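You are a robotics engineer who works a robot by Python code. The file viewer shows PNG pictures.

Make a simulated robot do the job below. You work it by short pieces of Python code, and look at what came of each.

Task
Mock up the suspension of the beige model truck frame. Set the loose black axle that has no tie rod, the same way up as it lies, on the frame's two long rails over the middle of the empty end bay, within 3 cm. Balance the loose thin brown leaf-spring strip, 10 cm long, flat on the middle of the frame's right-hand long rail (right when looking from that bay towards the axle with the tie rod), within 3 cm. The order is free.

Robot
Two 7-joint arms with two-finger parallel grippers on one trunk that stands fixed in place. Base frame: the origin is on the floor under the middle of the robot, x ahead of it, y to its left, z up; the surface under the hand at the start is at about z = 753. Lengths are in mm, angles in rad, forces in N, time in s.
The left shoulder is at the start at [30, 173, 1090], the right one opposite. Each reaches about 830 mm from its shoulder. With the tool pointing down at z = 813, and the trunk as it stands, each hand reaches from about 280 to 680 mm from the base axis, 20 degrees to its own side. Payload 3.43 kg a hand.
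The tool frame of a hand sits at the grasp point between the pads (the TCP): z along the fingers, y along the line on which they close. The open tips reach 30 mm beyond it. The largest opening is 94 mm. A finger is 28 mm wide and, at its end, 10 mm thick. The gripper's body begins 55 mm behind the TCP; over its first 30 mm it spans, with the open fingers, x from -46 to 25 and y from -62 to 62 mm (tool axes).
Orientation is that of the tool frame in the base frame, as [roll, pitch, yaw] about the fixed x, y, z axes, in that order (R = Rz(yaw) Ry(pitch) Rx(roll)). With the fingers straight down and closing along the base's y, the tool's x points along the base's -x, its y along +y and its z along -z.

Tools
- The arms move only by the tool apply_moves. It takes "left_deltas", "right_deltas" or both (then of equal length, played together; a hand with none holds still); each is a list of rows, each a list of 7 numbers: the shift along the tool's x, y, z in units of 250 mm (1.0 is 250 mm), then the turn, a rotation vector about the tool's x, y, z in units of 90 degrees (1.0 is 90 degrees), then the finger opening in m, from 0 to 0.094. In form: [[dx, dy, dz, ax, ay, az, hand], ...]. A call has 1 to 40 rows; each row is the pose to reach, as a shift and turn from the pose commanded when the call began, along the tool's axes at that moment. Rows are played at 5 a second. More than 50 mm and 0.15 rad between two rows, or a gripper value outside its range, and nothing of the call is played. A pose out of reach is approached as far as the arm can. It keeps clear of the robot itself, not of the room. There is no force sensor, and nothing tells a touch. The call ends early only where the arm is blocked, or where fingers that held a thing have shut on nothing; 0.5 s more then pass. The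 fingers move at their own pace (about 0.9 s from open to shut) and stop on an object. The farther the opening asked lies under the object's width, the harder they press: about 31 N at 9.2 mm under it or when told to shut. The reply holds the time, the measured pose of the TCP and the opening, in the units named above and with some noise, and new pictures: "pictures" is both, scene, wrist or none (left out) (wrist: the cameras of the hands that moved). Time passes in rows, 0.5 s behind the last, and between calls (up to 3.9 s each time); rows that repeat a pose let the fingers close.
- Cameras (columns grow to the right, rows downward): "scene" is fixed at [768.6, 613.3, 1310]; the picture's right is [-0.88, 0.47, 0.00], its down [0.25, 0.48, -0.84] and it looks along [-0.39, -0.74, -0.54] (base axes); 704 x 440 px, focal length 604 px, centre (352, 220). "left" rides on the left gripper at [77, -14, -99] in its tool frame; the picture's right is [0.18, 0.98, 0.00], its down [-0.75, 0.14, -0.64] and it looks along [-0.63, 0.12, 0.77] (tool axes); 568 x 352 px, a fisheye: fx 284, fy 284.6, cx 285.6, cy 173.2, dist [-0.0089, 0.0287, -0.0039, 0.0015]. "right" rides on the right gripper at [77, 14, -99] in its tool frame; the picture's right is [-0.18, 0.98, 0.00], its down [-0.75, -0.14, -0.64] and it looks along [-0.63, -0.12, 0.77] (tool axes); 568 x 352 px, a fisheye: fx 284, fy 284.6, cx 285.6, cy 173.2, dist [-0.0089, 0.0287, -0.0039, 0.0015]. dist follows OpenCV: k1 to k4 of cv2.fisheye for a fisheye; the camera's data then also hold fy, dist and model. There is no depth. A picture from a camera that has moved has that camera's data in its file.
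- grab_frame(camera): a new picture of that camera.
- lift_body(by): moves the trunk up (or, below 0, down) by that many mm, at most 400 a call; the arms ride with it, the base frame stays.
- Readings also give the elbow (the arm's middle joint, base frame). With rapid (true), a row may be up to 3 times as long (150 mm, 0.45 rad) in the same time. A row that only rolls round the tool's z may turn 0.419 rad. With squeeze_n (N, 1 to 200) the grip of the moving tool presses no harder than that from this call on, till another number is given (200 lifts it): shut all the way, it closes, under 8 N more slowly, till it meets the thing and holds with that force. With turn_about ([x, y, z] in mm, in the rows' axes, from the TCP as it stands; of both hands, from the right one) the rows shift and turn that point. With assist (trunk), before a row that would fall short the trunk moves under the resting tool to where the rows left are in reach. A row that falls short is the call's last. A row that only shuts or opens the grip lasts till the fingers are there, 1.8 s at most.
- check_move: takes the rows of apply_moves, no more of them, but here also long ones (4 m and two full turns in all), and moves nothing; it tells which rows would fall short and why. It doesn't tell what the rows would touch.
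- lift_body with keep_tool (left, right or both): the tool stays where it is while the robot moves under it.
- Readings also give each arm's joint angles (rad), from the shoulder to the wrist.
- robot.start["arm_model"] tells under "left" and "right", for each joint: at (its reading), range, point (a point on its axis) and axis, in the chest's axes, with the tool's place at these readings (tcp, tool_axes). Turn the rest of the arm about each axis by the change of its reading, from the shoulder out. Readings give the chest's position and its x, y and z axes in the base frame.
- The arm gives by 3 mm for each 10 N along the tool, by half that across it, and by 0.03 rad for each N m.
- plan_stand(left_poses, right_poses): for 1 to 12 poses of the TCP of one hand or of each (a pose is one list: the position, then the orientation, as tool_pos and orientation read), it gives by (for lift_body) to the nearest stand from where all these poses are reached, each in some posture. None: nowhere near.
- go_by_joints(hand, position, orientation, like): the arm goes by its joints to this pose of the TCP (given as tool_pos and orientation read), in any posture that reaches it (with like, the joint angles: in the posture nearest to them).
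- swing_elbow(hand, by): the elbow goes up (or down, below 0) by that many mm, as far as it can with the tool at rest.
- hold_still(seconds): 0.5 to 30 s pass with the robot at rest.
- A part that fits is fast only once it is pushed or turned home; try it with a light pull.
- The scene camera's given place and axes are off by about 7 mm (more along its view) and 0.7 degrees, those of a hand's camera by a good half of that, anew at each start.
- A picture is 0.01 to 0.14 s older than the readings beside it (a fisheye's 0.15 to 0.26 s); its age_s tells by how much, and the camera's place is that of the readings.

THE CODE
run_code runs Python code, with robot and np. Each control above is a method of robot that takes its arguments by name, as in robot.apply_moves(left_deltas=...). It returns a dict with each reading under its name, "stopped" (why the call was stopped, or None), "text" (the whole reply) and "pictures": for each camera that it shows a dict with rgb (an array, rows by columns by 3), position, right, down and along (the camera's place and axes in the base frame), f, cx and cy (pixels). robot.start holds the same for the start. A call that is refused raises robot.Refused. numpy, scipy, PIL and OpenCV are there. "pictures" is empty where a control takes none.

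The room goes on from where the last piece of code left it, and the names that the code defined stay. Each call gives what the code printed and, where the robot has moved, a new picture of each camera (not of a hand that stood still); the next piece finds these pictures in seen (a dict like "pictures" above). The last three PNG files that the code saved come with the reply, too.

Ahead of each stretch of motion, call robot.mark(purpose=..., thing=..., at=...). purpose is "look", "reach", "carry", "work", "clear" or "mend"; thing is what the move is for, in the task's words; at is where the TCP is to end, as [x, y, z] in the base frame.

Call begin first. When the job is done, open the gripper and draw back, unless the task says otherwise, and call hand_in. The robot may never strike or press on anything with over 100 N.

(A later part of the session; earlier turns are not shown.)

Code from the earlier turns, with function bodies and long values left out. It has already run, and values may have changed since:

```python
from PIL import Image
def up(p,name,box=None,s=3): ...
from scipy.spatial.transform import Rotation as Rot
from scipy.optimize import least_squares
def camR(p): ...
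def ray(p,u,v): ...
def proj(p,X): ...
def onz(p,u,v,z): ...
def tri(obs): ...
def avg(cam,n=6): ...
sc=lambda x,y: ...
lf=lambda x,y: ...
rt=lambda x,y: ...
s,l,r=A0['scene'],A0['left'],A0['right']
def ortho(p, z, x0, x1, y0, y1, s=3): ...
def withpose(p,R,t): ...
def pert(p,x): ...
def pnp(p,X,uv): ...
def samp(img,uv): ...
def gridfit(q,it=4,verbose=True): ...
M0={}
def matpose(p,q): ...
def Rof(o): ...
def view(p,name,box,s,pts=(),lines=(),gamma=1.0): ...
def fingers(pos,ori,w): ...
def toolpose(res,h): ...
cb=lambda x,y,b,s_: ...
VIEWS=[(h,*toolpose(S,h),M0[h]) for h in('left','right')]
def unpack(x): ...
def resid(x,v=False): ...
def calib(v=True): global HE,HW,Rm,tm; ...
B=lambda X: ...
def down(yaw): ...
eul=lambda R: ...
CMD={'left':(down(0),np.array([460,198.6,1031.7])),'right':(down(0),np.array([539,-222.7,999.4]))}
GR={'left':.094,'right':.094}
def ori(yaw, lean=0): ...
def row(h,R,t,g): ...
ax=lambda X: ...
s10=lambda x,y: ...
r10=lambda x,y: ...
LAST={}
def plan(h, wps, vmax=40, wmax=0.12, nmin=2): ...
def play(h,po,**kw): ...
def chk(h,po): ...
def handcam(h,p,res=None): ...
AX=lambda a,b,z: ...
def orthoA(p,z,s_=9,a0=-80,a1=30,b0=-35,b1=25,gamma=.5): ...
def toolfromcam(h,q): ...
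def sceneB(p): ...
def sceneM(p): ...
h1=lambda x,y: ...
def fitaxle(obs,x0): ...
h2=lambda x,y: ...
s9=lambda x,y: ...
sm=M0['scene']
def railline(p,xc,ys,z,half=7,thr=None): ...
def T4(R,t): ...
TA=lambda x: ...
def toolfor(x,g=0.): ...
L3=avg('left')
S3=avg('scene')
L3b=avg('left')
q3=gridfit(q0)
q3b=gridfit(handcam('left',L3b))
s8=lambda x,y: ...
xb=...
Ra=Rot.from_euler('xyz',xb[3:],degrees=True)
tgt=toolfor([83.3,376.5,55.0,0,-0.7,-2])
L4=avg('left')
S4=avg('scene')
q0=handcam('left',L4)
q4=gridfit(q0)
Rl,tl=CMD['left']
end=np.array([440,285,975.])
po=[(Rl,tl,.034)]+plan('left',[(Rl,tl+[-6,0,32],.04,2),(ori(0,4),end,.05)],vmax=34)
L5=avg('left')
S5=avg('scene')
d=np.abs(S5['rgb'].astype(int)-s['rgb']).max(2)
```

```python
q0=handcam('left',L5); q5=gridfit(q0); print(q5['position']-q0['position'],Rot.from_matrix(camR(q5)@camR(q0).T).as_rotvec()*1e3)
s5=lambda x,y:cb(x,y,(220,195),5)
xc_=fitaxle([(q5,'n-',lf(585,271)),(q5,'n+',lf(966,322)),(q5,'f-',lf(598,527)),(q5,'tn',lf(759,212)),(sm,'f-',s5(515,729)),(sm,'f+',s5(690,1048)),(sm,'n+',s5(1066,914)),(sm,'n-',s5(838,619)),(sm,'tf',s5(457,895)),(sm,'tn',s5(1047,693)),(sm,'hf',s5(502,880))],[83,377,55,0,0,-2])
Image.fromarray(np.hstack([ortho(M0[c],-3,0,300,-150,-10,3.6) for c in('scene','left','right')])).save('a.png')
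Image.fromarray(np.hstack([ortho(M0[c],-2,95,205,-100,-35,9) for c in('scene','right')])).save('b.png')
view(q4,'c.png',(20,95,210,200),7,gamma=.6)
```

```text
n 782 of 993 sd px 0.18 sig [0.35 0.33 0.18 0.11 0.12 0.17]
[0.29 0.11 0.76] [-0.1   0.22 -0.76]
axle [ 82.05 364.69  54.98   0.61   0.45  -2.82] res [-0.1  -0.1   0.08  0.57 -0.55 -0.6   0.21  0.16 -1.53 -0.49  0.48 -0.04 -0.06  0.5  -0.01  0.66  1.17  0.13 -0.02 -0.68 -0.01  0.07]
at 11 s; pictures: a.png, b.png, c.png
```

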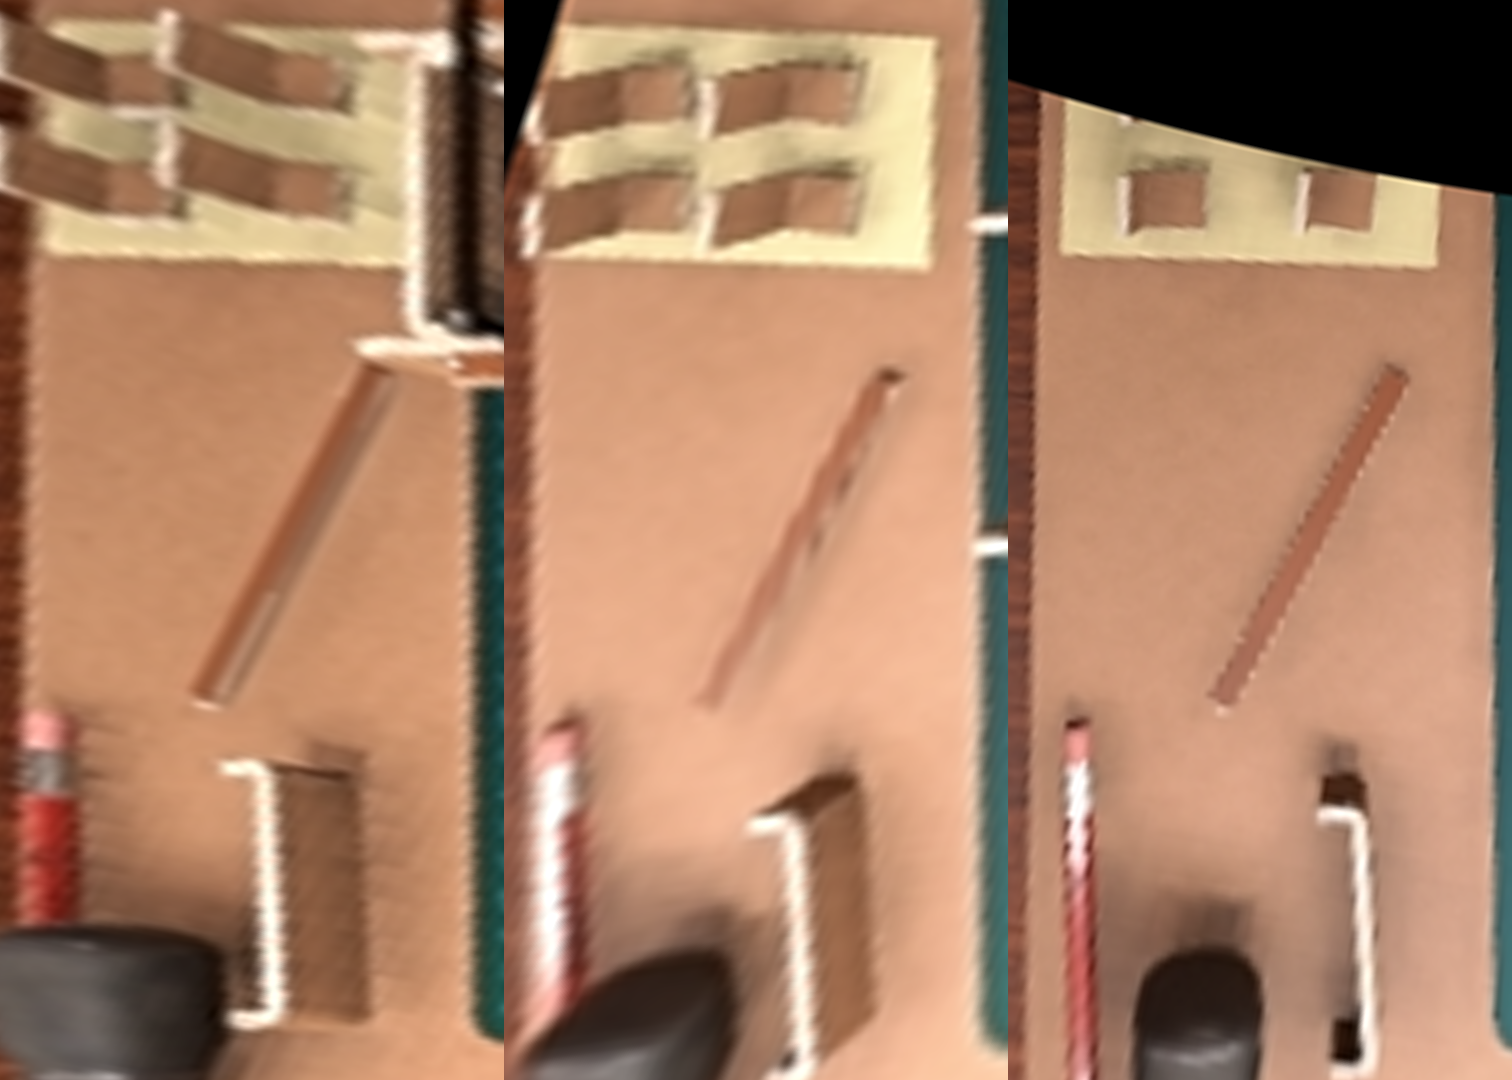

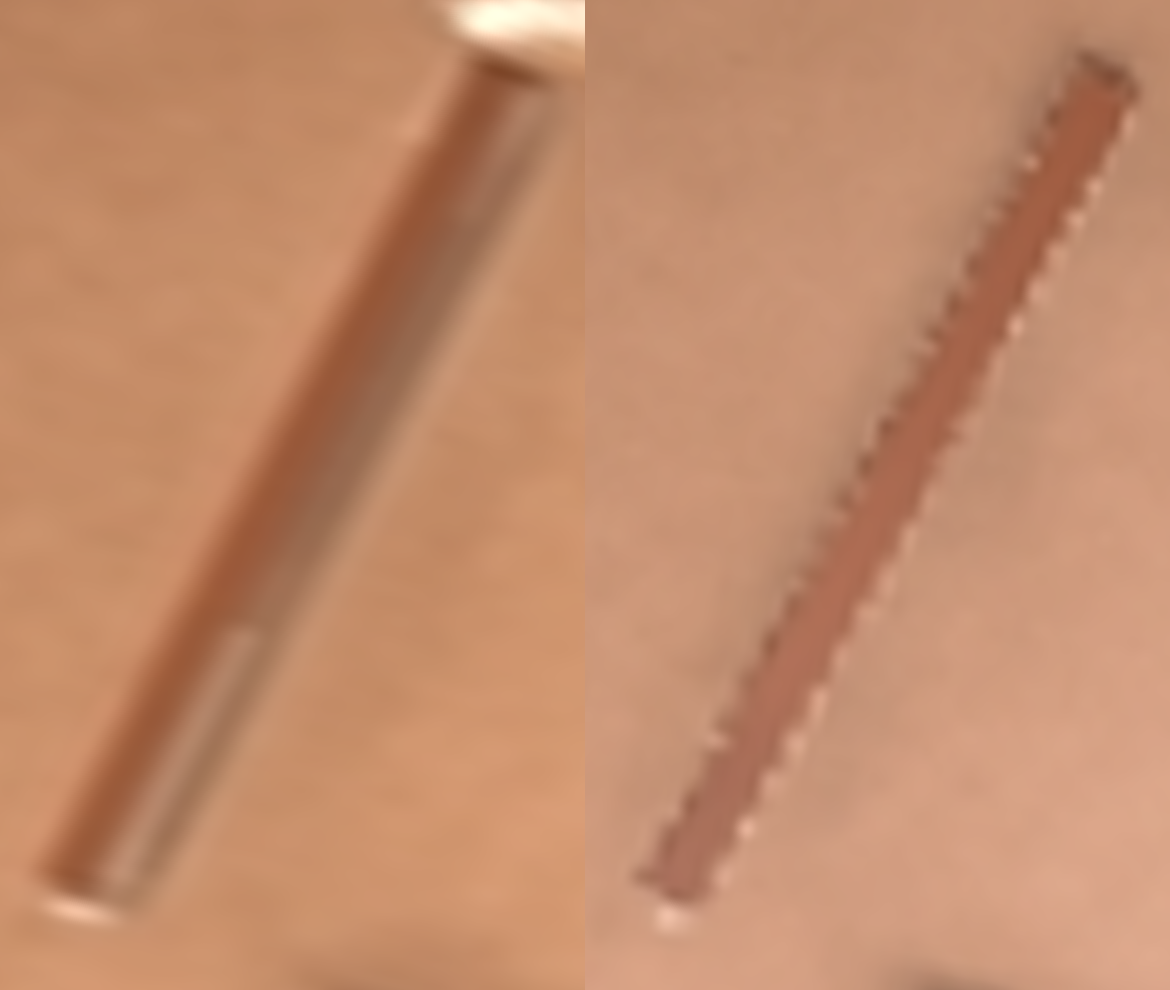

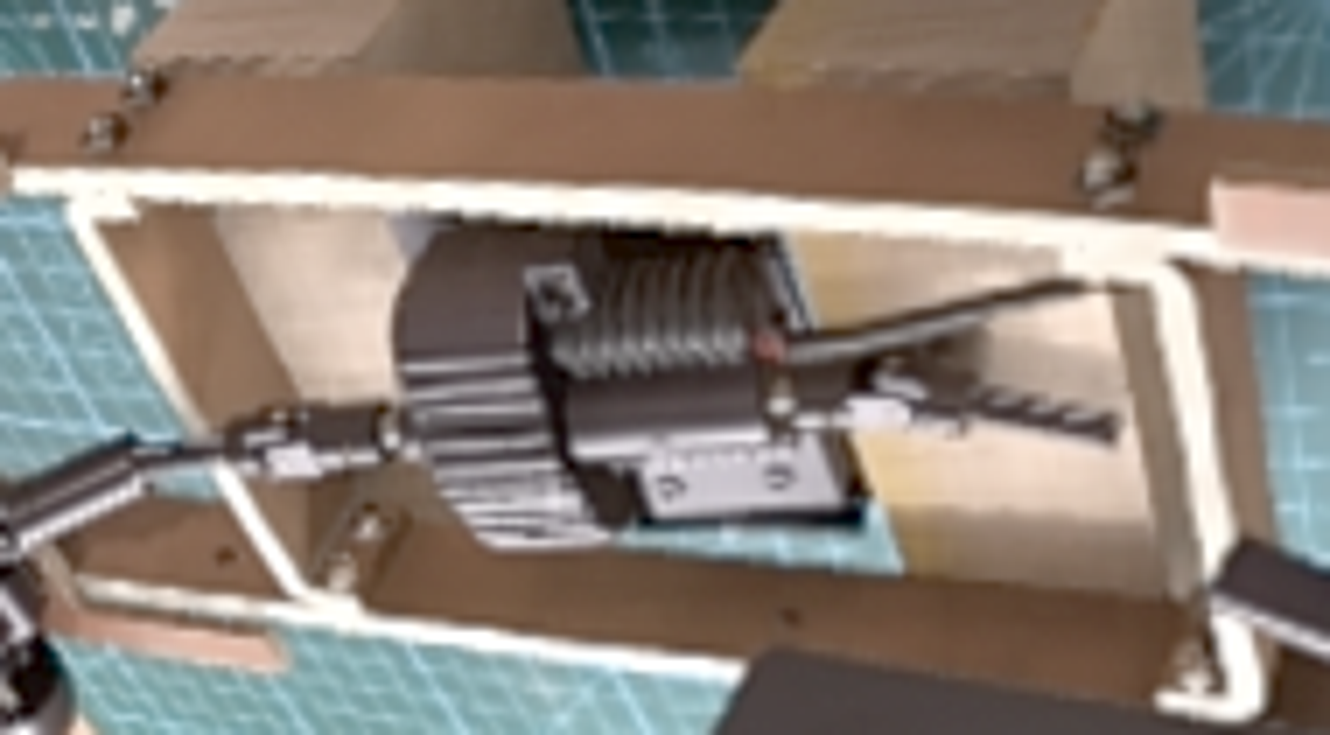

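```python
VIEWS.append(('left',*toolpose(LAST['left'],'left'),q5)); calib(False)
Rs_=ori(-28.4); stc=np.array([148.4,-66.5,-3.]); hov=B(stc)+[0,0,30+16]
po=plan('right',[(ori(-24),hov+[-5,1.5,55],.024),(Rs_,hov,.024,3)],vmax=36); chk('right',po)
robot.mark(purpose='reach',thing='loose thin brown leaf-spring strip',at=(B(stc)+[0,0,30]).tolist())
res=play('right',po)
R1=avg('right'); S6=avg('scene')
q0=handcam('right',R1); r1=gridfit(q0); print(r1['position']-q0['position'],Rot.from_matrix(camR(r1)@camR(q0).T).as_rotvec()*1e3)
view(R1,'a.png',(150,0,430,230),5,gamma=.8); view(S6,'b.png',(160,170,290,260),10,gamma=.8)
```

```text
tm [ 444.58 -170.71  755.03] x [ 1.58  0.29  0.03 -1.63 -4.49 -0.93  5.18 -0.63  5.94 -5.85 -3.52  3.42 -6.62  3.24 -0.62  9.04 -0.05]
sig [0.41 0.33 0.35 1.28 0.85 0.84 1.49 0.3  0.29 0.43 1.38 1.41 1.78 0.31 0.31 0.51 0.18]
{'left': array([  77.91,  -13.15, -105.42]), 'right': array([ 71.99,  15.34, -92.11])}
every row is in reach
9 rows; stopped None pos [ 595.  -237.5  797. ] err [ 2.13 -0.05 -1.03] rot err mrad [-1.   -0.6   1.08] grip 23.7 chest [-1.3, -0.7, 1088.6] t 13.1
n 234 of 234 sd px 0.07 sig [0.24 0.23 0.14 0.03 0.04 0.05]
[-2.03 -1.44  3.84] [1.2  3.96 4.73]
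at 13 s; pictures: scene, right, a.png, b.png
```

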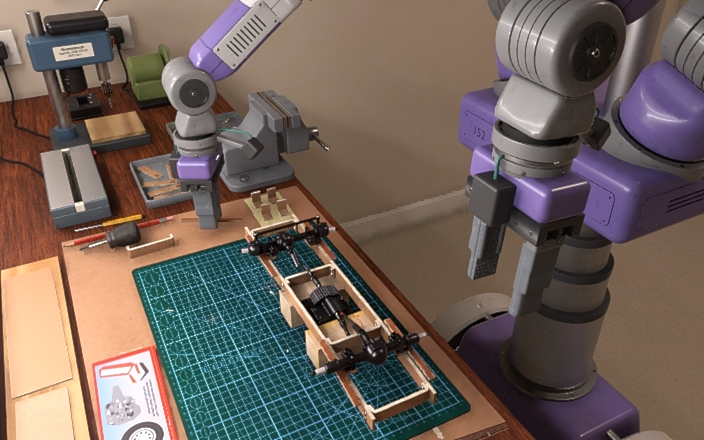

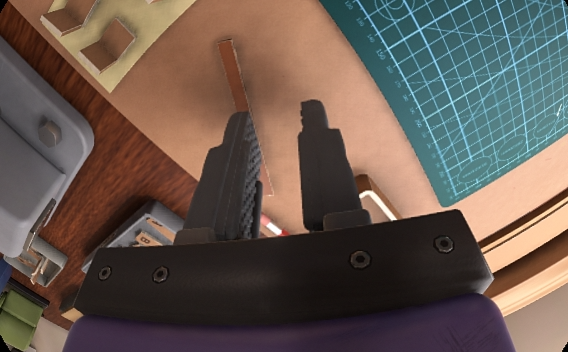

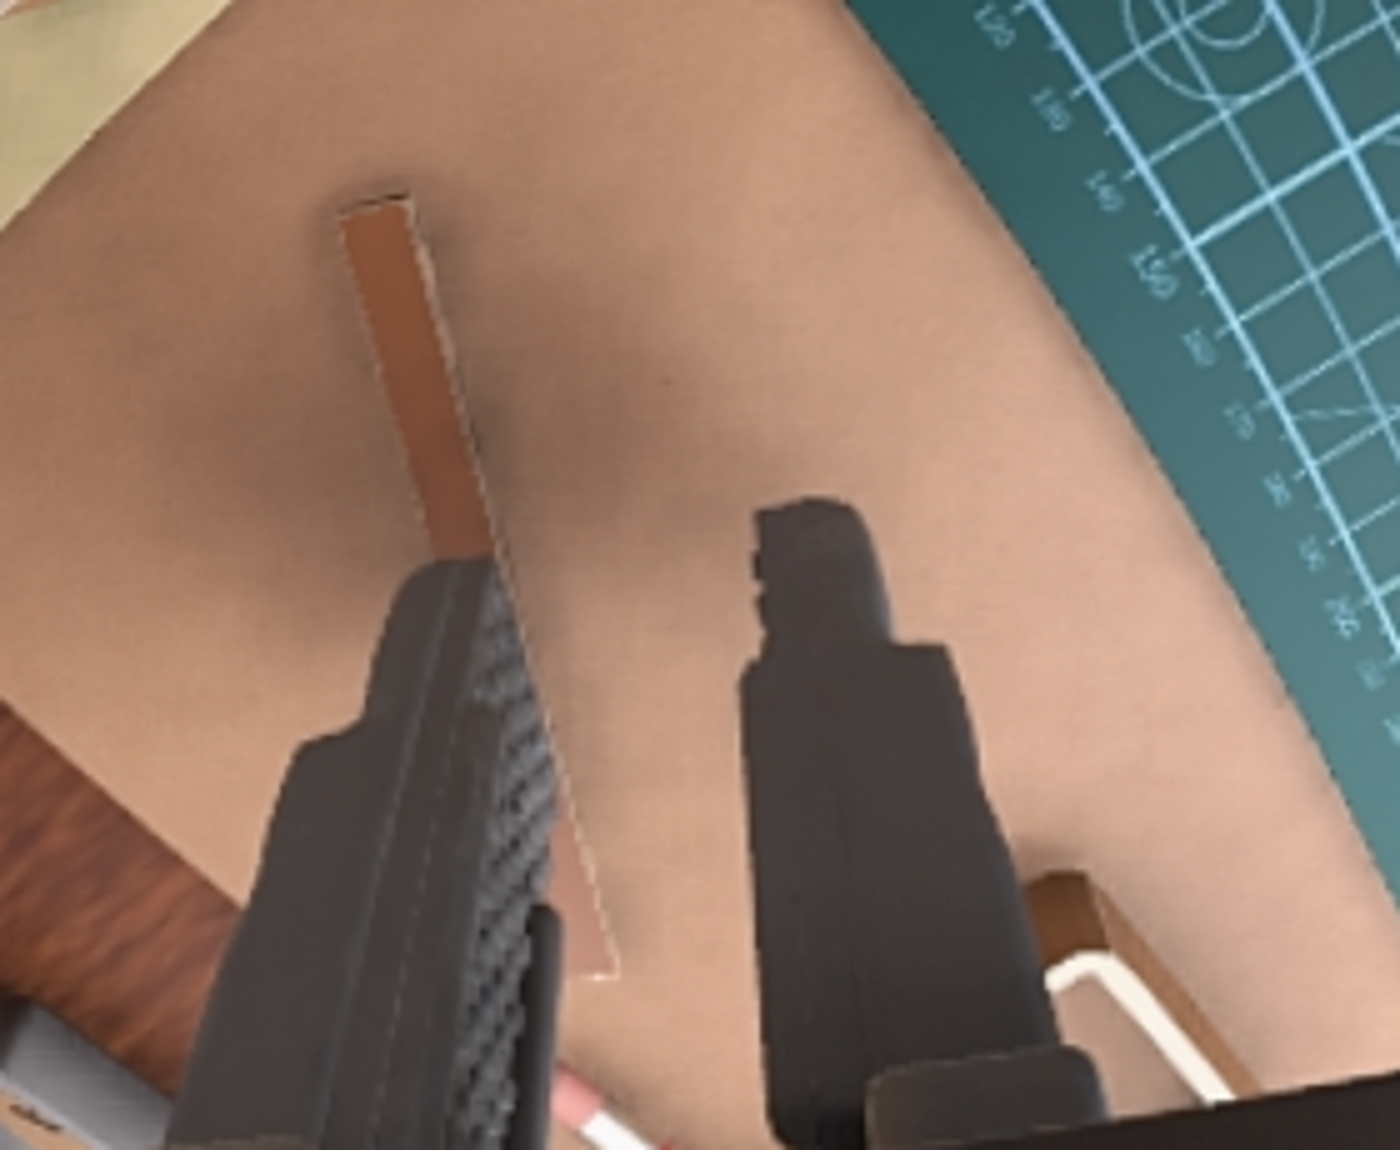

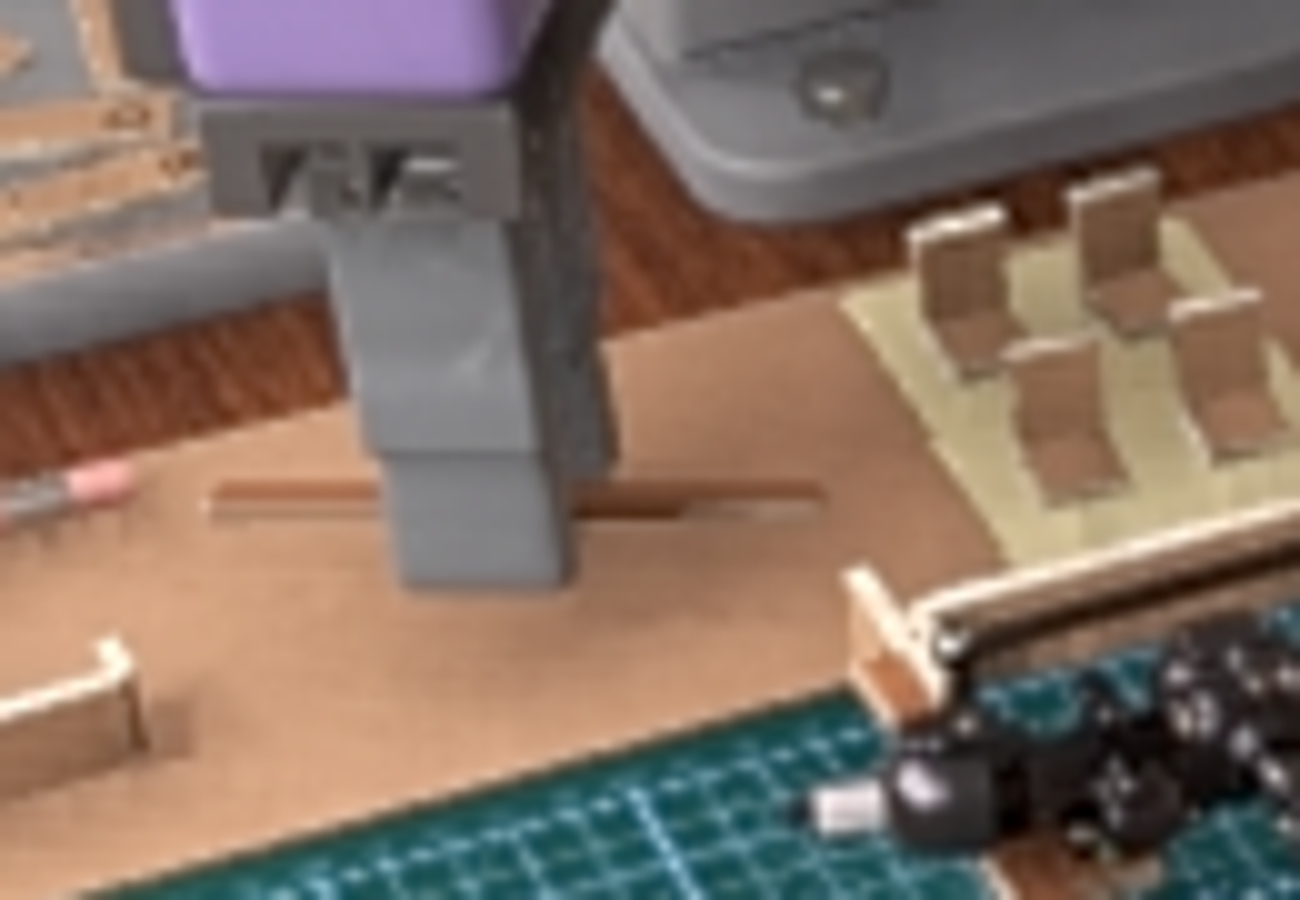

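```python
h5=lambda x,y:cb(x,y,(150,0),5)
for uv in[(339,217),(408,201),(617,977),(440,556),(494,540)]: print(uv,onz(r1,*h5(*uv),-1))
print(r1['position'],q0['position'])
R,t=toolfromcam('right',r1); print(t,CMD['right'][1],Rm.T@(t-tm))
pt=withpose(R1,*HE['right'])
for uv in[(497,556),(756,511),(553,830)]: print(onz(pt,*h5(*uv),30))
Image.fromarray(np.hstack([ortho(p,-3,0,300,-150,-10,3.6) for p in(sceneM(S6),r1,M0['right'])])).save('a.png')
Image.fromarray(np.vstack([view(p,None,(160,210,290,245),10) for p in(s,S5,S6)])).save('b.png')
```

```text
(339, 217) [ 96.51 -66.02  -1.  ]
(408, 201) [ 99.93 -59.73  -1.  ]
(617, 977) [ 192.27 -109.46   -1.  ]
(440, 556) [131.39 -84.22  -1.  ]
(494, 540) [133.75 -78.29  -1.  ]
[ 92.28 -20.32 137.84] [ 94.31 -18.88 134.  ]
[ 592.83 -238.56  800.56] [ 592.87 -237.45  798.03] [148.36 -67.61  45.53]
[ 13.69 -12.58  30.  ]
[13.83 12.63 30.  ]
[-20.01 -14.88  30.  ]
at 13 s; pictures: a.png, b.png
```

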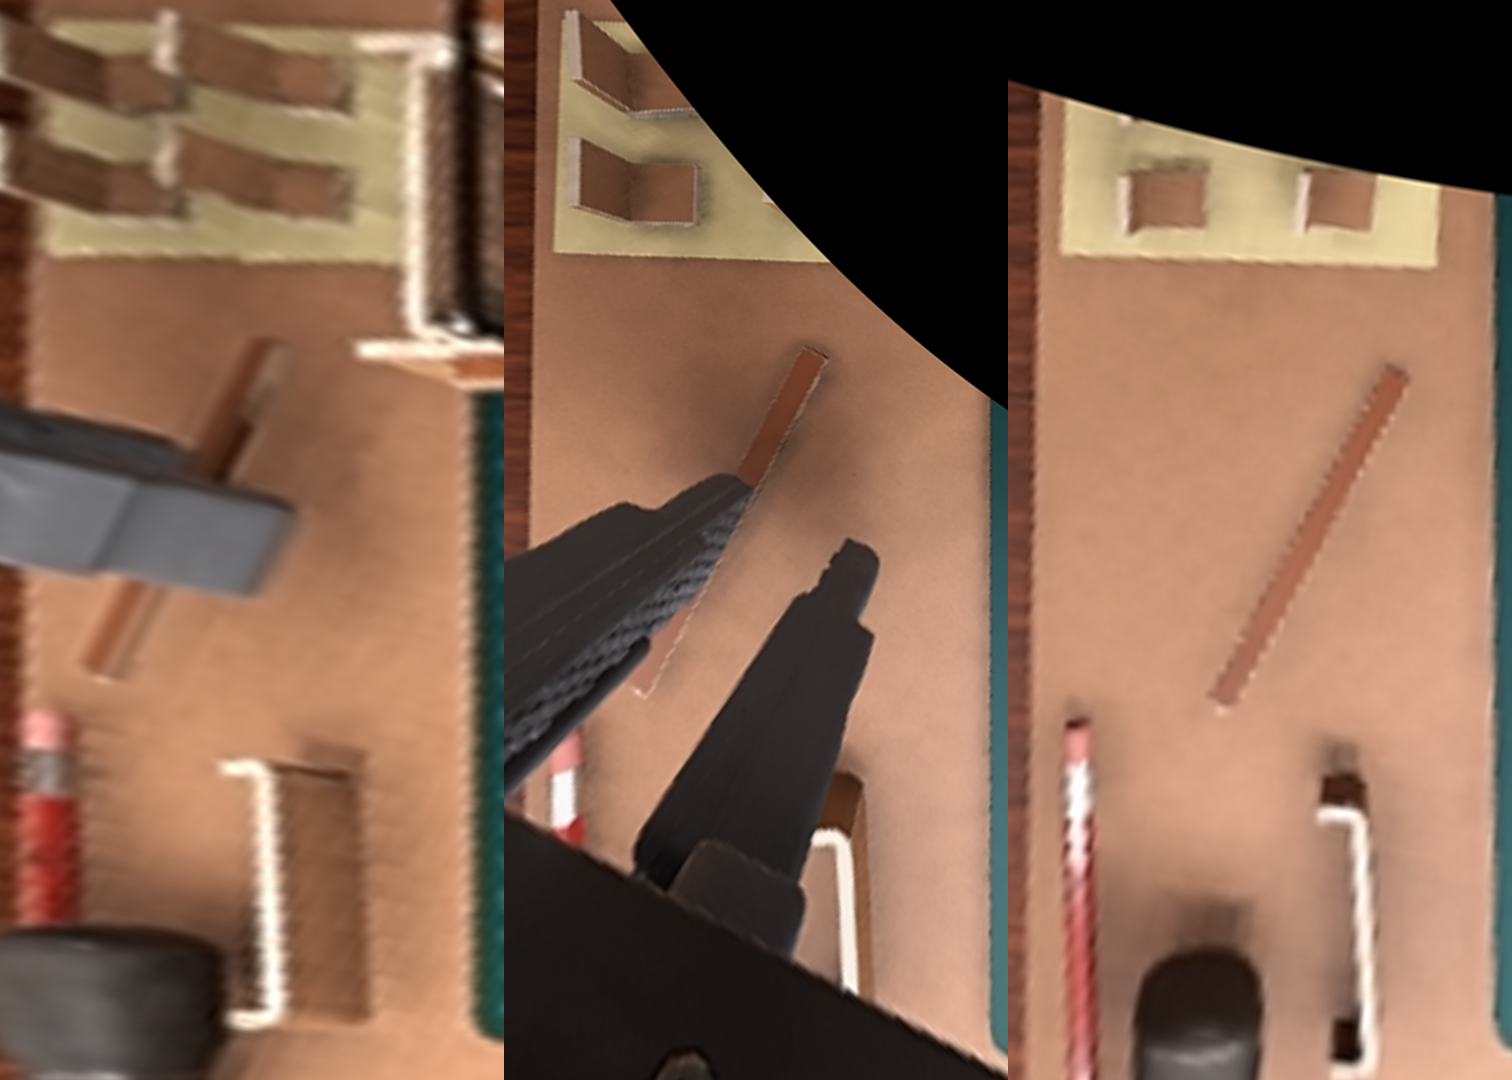

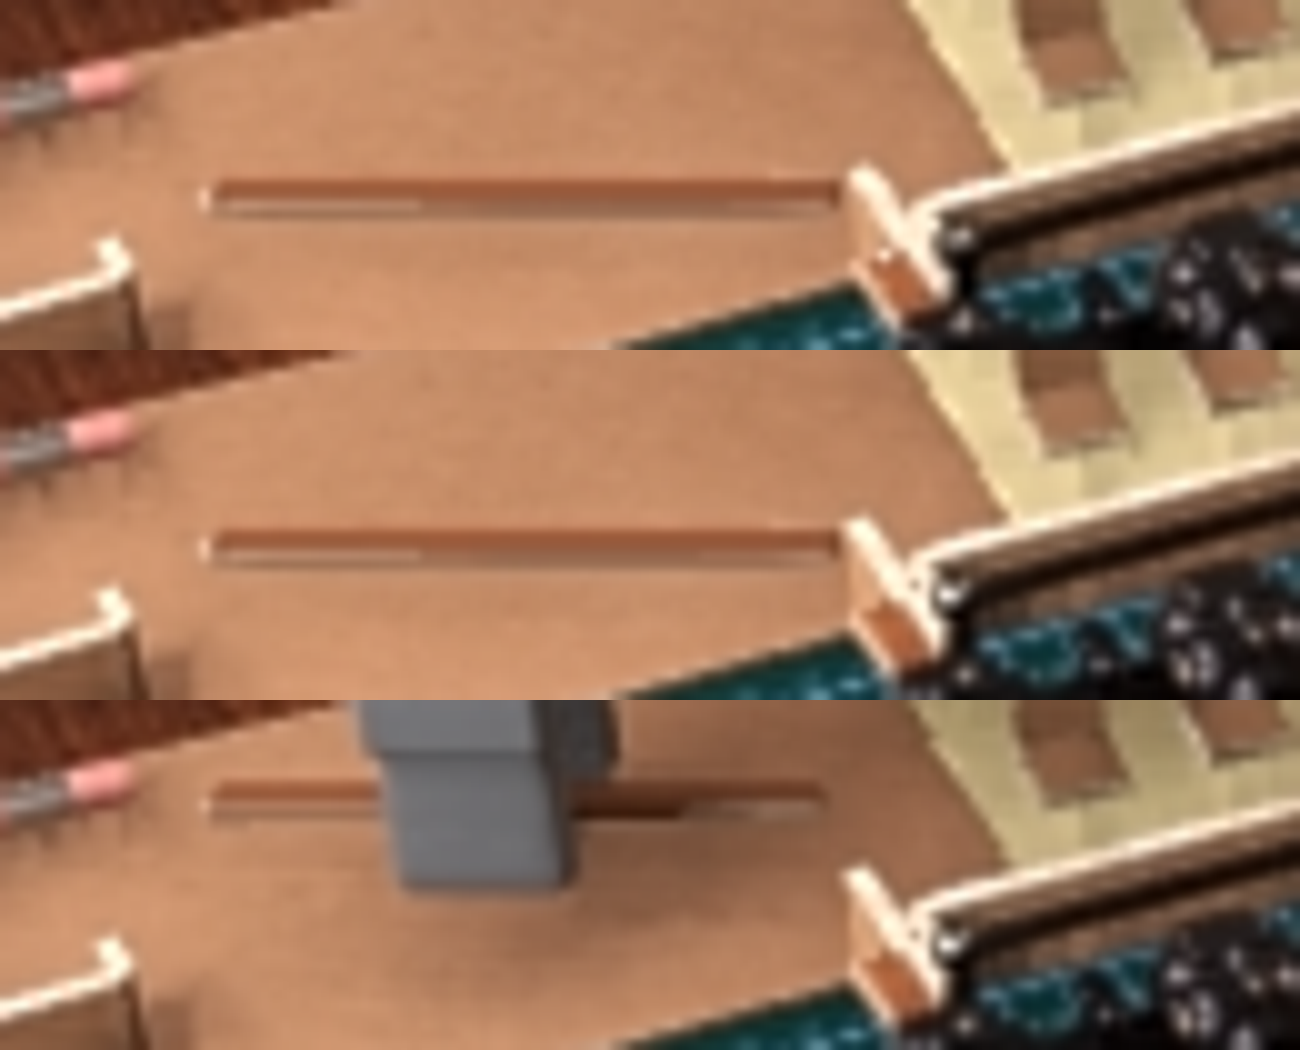

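```python
print(R1['age_s'],S6['age_s'])
R1b=avg('right'); S6b=avg('scene'); print(R1b['age_s'],S6b['age_s'],np.abs(R1b['rgb'].astype(int)-R1['rgb']).max(),np.abs(S6b['rgb'].astype(int)-S6['rgb']).max())
if np.abs(R1b['rgb'].astype(int)-R1['rgb']).max()<25:
    res=robot.hold_still(seconds=0.5); LAST['right']=res; print(res['text'])
    R1b=avg('right'); S6b=avg('scene')
q0=handcam('right',R1b); r1b=gridfit(q0); print(r1b['position']-q0['position'],Rot.from_matrix(camR(r1b)@camR(q0).T).as_rotvec()*1e3)
Image.fromarray(np.hstack([ortho(p,-1,60,240,-150,-40,6) for p in(sceneM(S6b),r1b)])).save('a.png')
```

```text
0.231 0.105
0.231 0.105 5 2
time: 13.6
left_tool_pos: [439.6, 285.5, 974.7]
left_orientation: [3.137, 0.07, -3.139]
left_grip_width: 50.9
left_joint angles: [0.009, 0.386, -0.218, 1.894, -0.365, 0.759, 0.037]
left_elbow: [183.5, 279.9, 1355.4]
right_tool_pos: [594.9, -237.6, 797.2]
right_orientation: [-3.141, 0.0, 2.649]
right_grip_width: 23.7
right_joint angles: [0.023, 1.196, -0.288, 1.037, -0.103, 0.881, 0.433]
right_elbow: [340.9, -217.5, 1168.1]
trunk travel left (down, up): [-206.0, 204.0]
chest position: [-1.3, -0.8, 1088.6]
chest axes: [[1.0, 0.0, 0.0], [0.0, 1.0, 0.0], [0.0, 0.0, 1.0]]
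n 231 of 231 sd px 0.06 sig [0.23 0.23 0.14 0.03 0.04 0.05]
[-1.64 -0.69  1.56] [-0.22  1.13 -1.75]
at 14 s; pictures: scene, a.png
```

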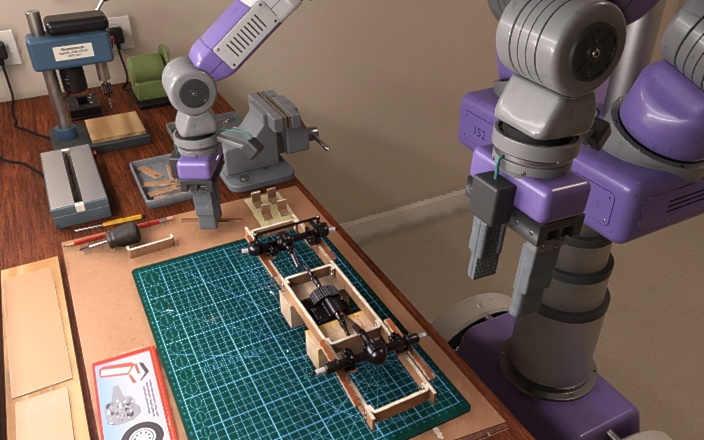

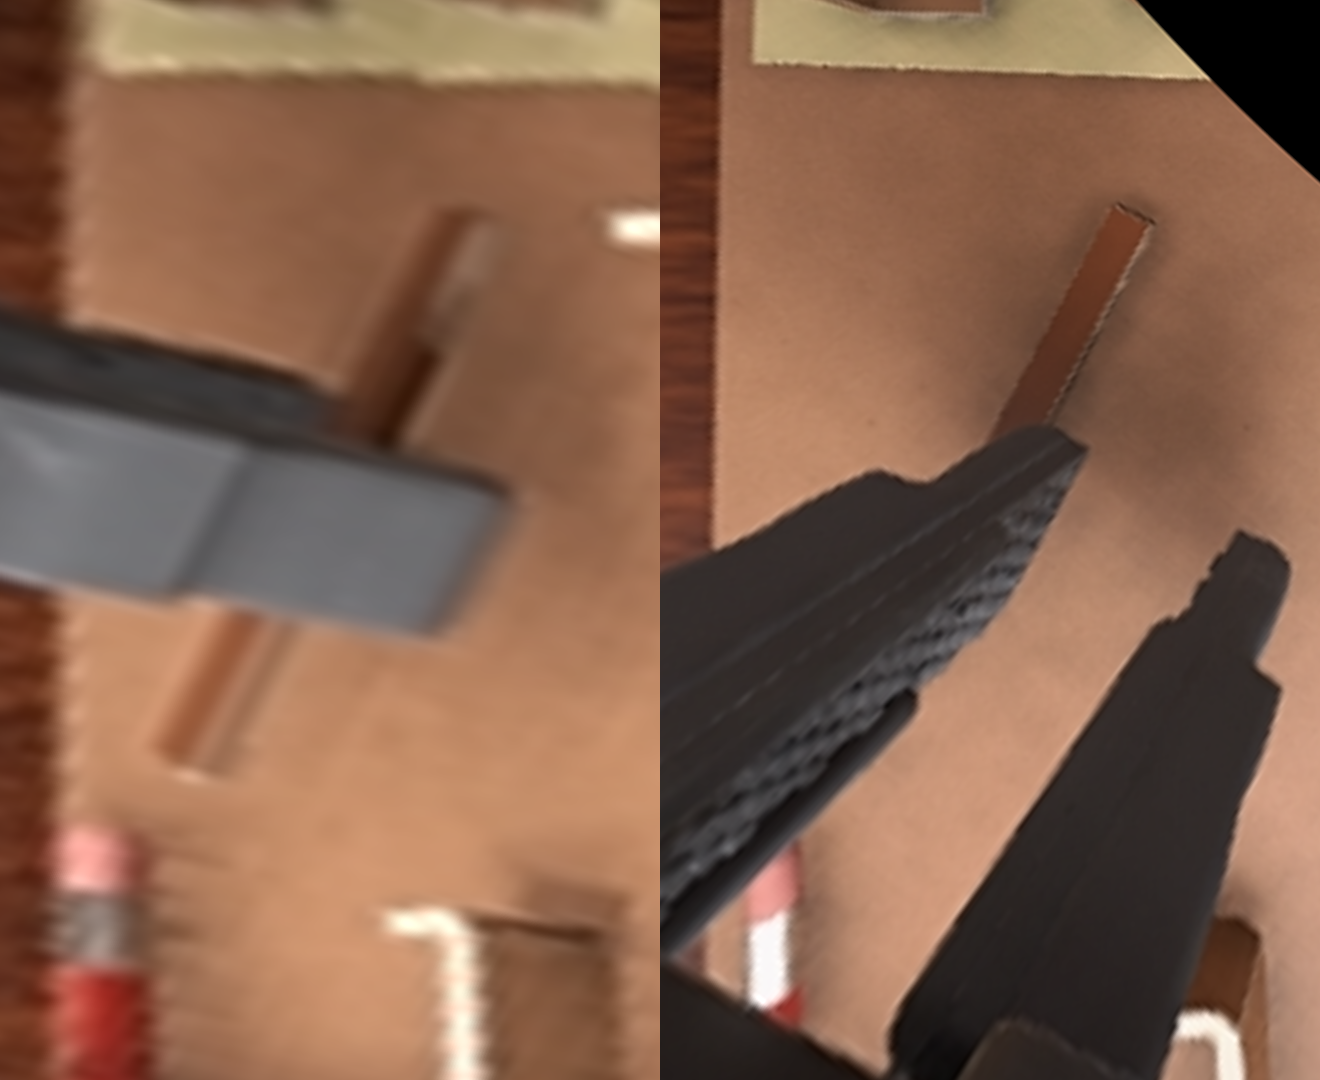

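```python
VIEWS.append(('right',*toolpose(LAST['right'],'right'),r1b))
R,t=toolfromcam('right',r1b); print('true-cmd',t-CMD['right'][1],Rot.from_matrix(R@CMD['right'][0].T).as_rotvec()*1e3)
stc=np.array([141.5,-94.8,-2.6]); gp=B(stc)+[0,0,30]; Rs_=ori(-28.1)
po=plan('right',[(Rs_,gp+[.5,2,11],.024),(Rs_,gp,.024,2)],vmax=12); chk('right',po)
robot.mark(purpose='reach',thing='loose thin brown leaf-spring strip',at=gp.tolist())
res=play('right',po)
R2=avg('right'); S7=avg('scene')
q0=handcam('right',R2); r2=gridfit(q0); print(r2['position']-q0['position'],Rot.from_matrix(camR(r2)@camR(q0).T).as_rotvec()*1e3)
R,t=toolfromcam('right',r2); print('tool in mat',Rm.T@(t-tm))
view(R2,'a.png',(150,0,430,230),5,gamma=.7); view(S7,'b.png',(160,170,290,260),10,gamma=.8)
```

```text
true-cmd [ 0.21 -0.96  0.68] [-0.74  1.41  1.33]
every row is in reach
6 rows; stopped None pos [ 585.8 -265.   783.4] err [-0.12  0.74  0.97] rot err mrad [-0.52  0.28 -2.16] grip 23.7 chest [-1.3, -0.8, 1088.6] t 15.0
n 160 of 160 sd px 0.07 sig [0.36 0.3  0.22 0.03 0.06 0.08]
[-1.16 -0.39  3.92] [-0.24  2.01 -1.92]
tool in mat [139.94 -94.58  32.19]
at 15 s; pictures: scene, right, a.png, b.png
```

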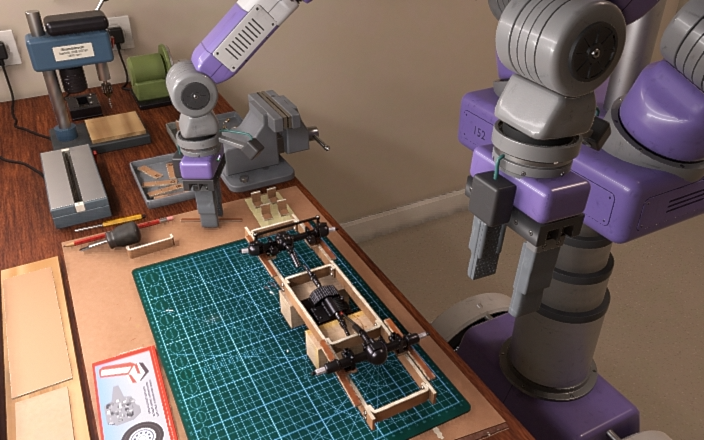

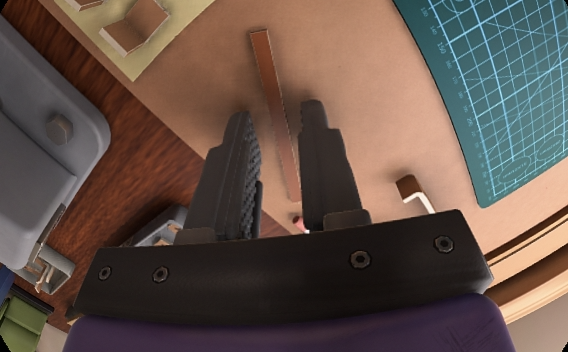

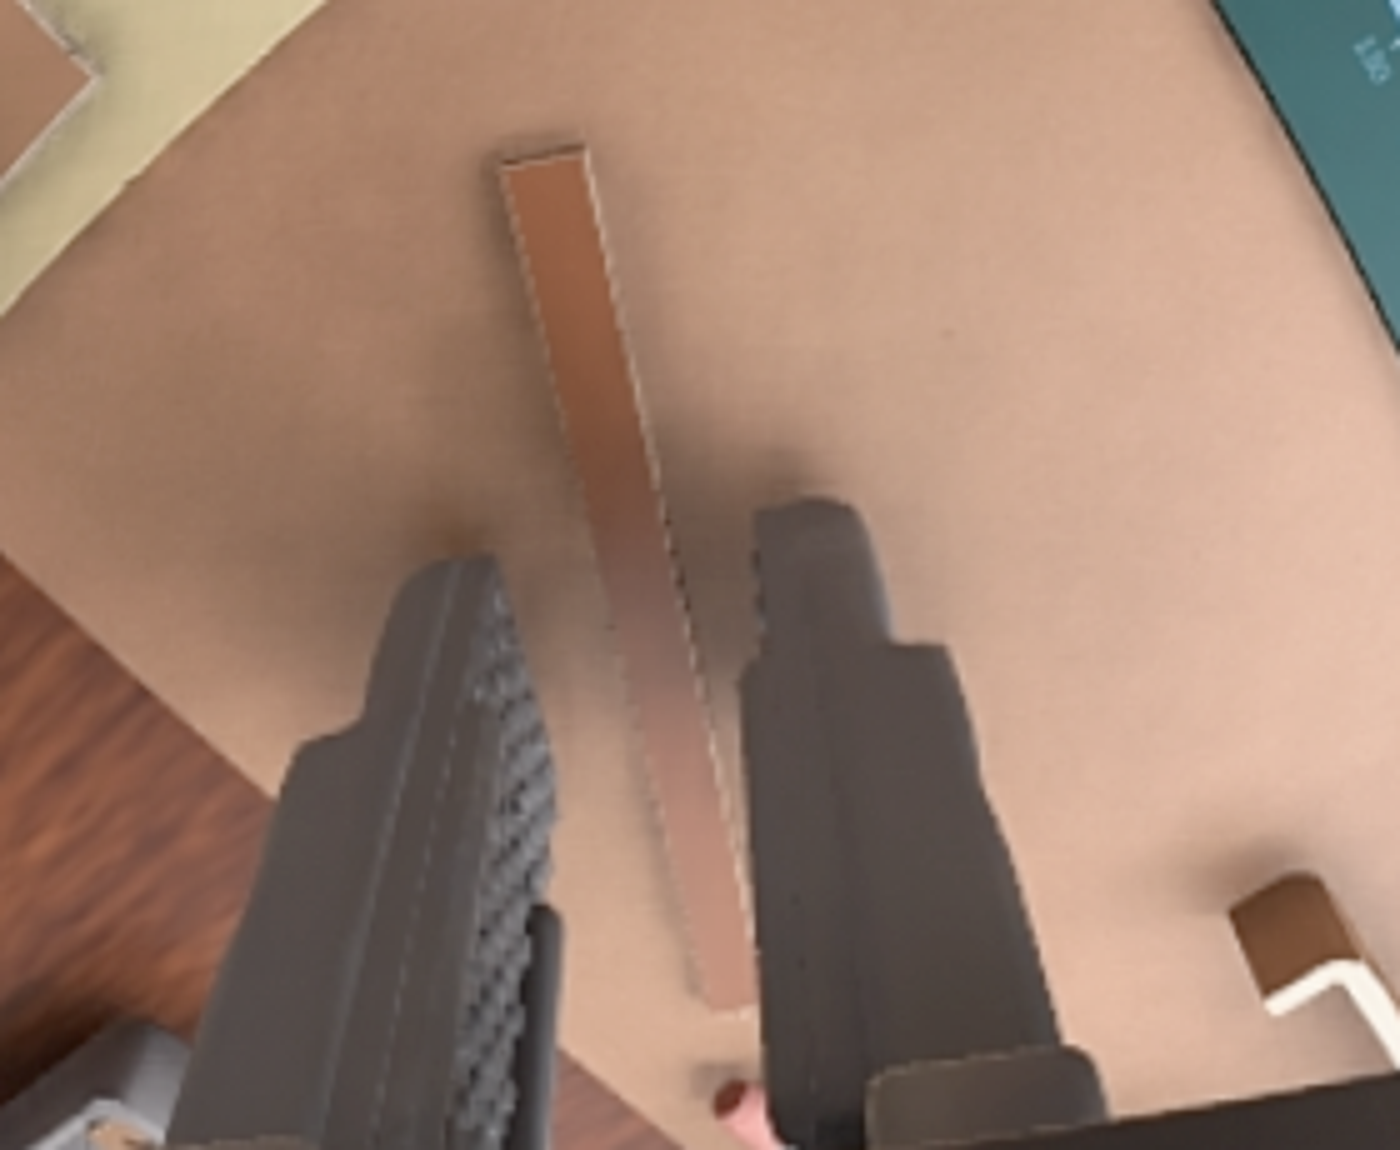

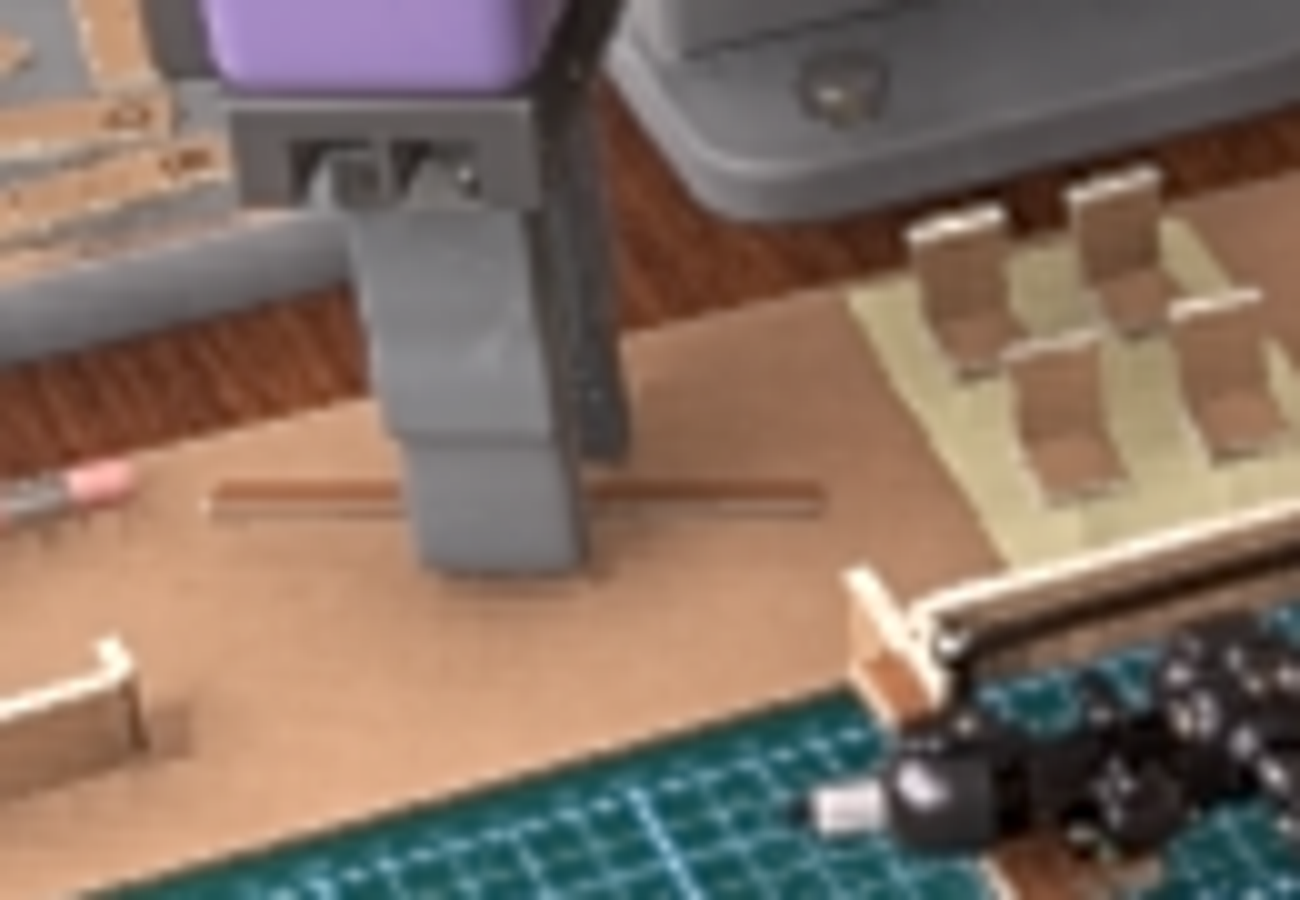

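```python
def tipz(q,uv):
    R,t=toolfromcam('right',q); c=Rm.T@(t+R@[13.8,-12.6,30]-tm)
    r=least_squares(lambda z:proj(sm,[c[0],c[1],z[0]])-uv,[c[2]]); print('tip z by hand cam %.2f, by scene %.2f'%(c[2],r.x[0]),r.fun)
tipz(r2,cb(630,463,(160,170),10))
gp2=gp+[0,0,-2.0]
res=play('right',[(Rs_,gp2,.024)])
R3=avg('right'); S8=avg('scene')
q0=handcam('right',R3); r3=gridfit(q0); print(r3['position']-q0['position'],Rot.from_matrix(camR(r3)@camR(q0).T).as_rotvec()*1e3)
R,t=toolfromcam('right',r3); print('tool in mat',Rm.T@(t-tm),R[:,2]*1e3)
view(R3,'a.png',(150,0,430,230),5,gamma=.7); view(S8,'b.png',(160,170,290,260),10,gamma=.8)
print('speck',tri([(r1,h5(668,381)),(r2,h5(946,333))]))
```

```text
tip z by hand cam 2.24, by scene -2.00 [-0.46  0.07]
1 rows; stopped None pos [ 585.8 -265.   783.4] err [-0.12  0.74  2.97] rot err mrad [-1.47 -1.48 -2.16] grip 24.1 chest [-0.6, 0.5, 1090.0] t 15.4
n 156 of 156 sd px 0.06 sig [0.32 0.26 0.19 0.03 0.05 0.07]
[-1.07 -0.24  0.68] [ 1.08  2.74 -1.81]
tool in mat [139.97 -94.31  28.85] [   -1.26    -0.39 -1000.  ]
speck (array([132.11, -52.88,  -4.29]), [[-0.0, -0.1], [0.0, 0.1]])
at 15 s; pictures: scene, a.png, b.png
```

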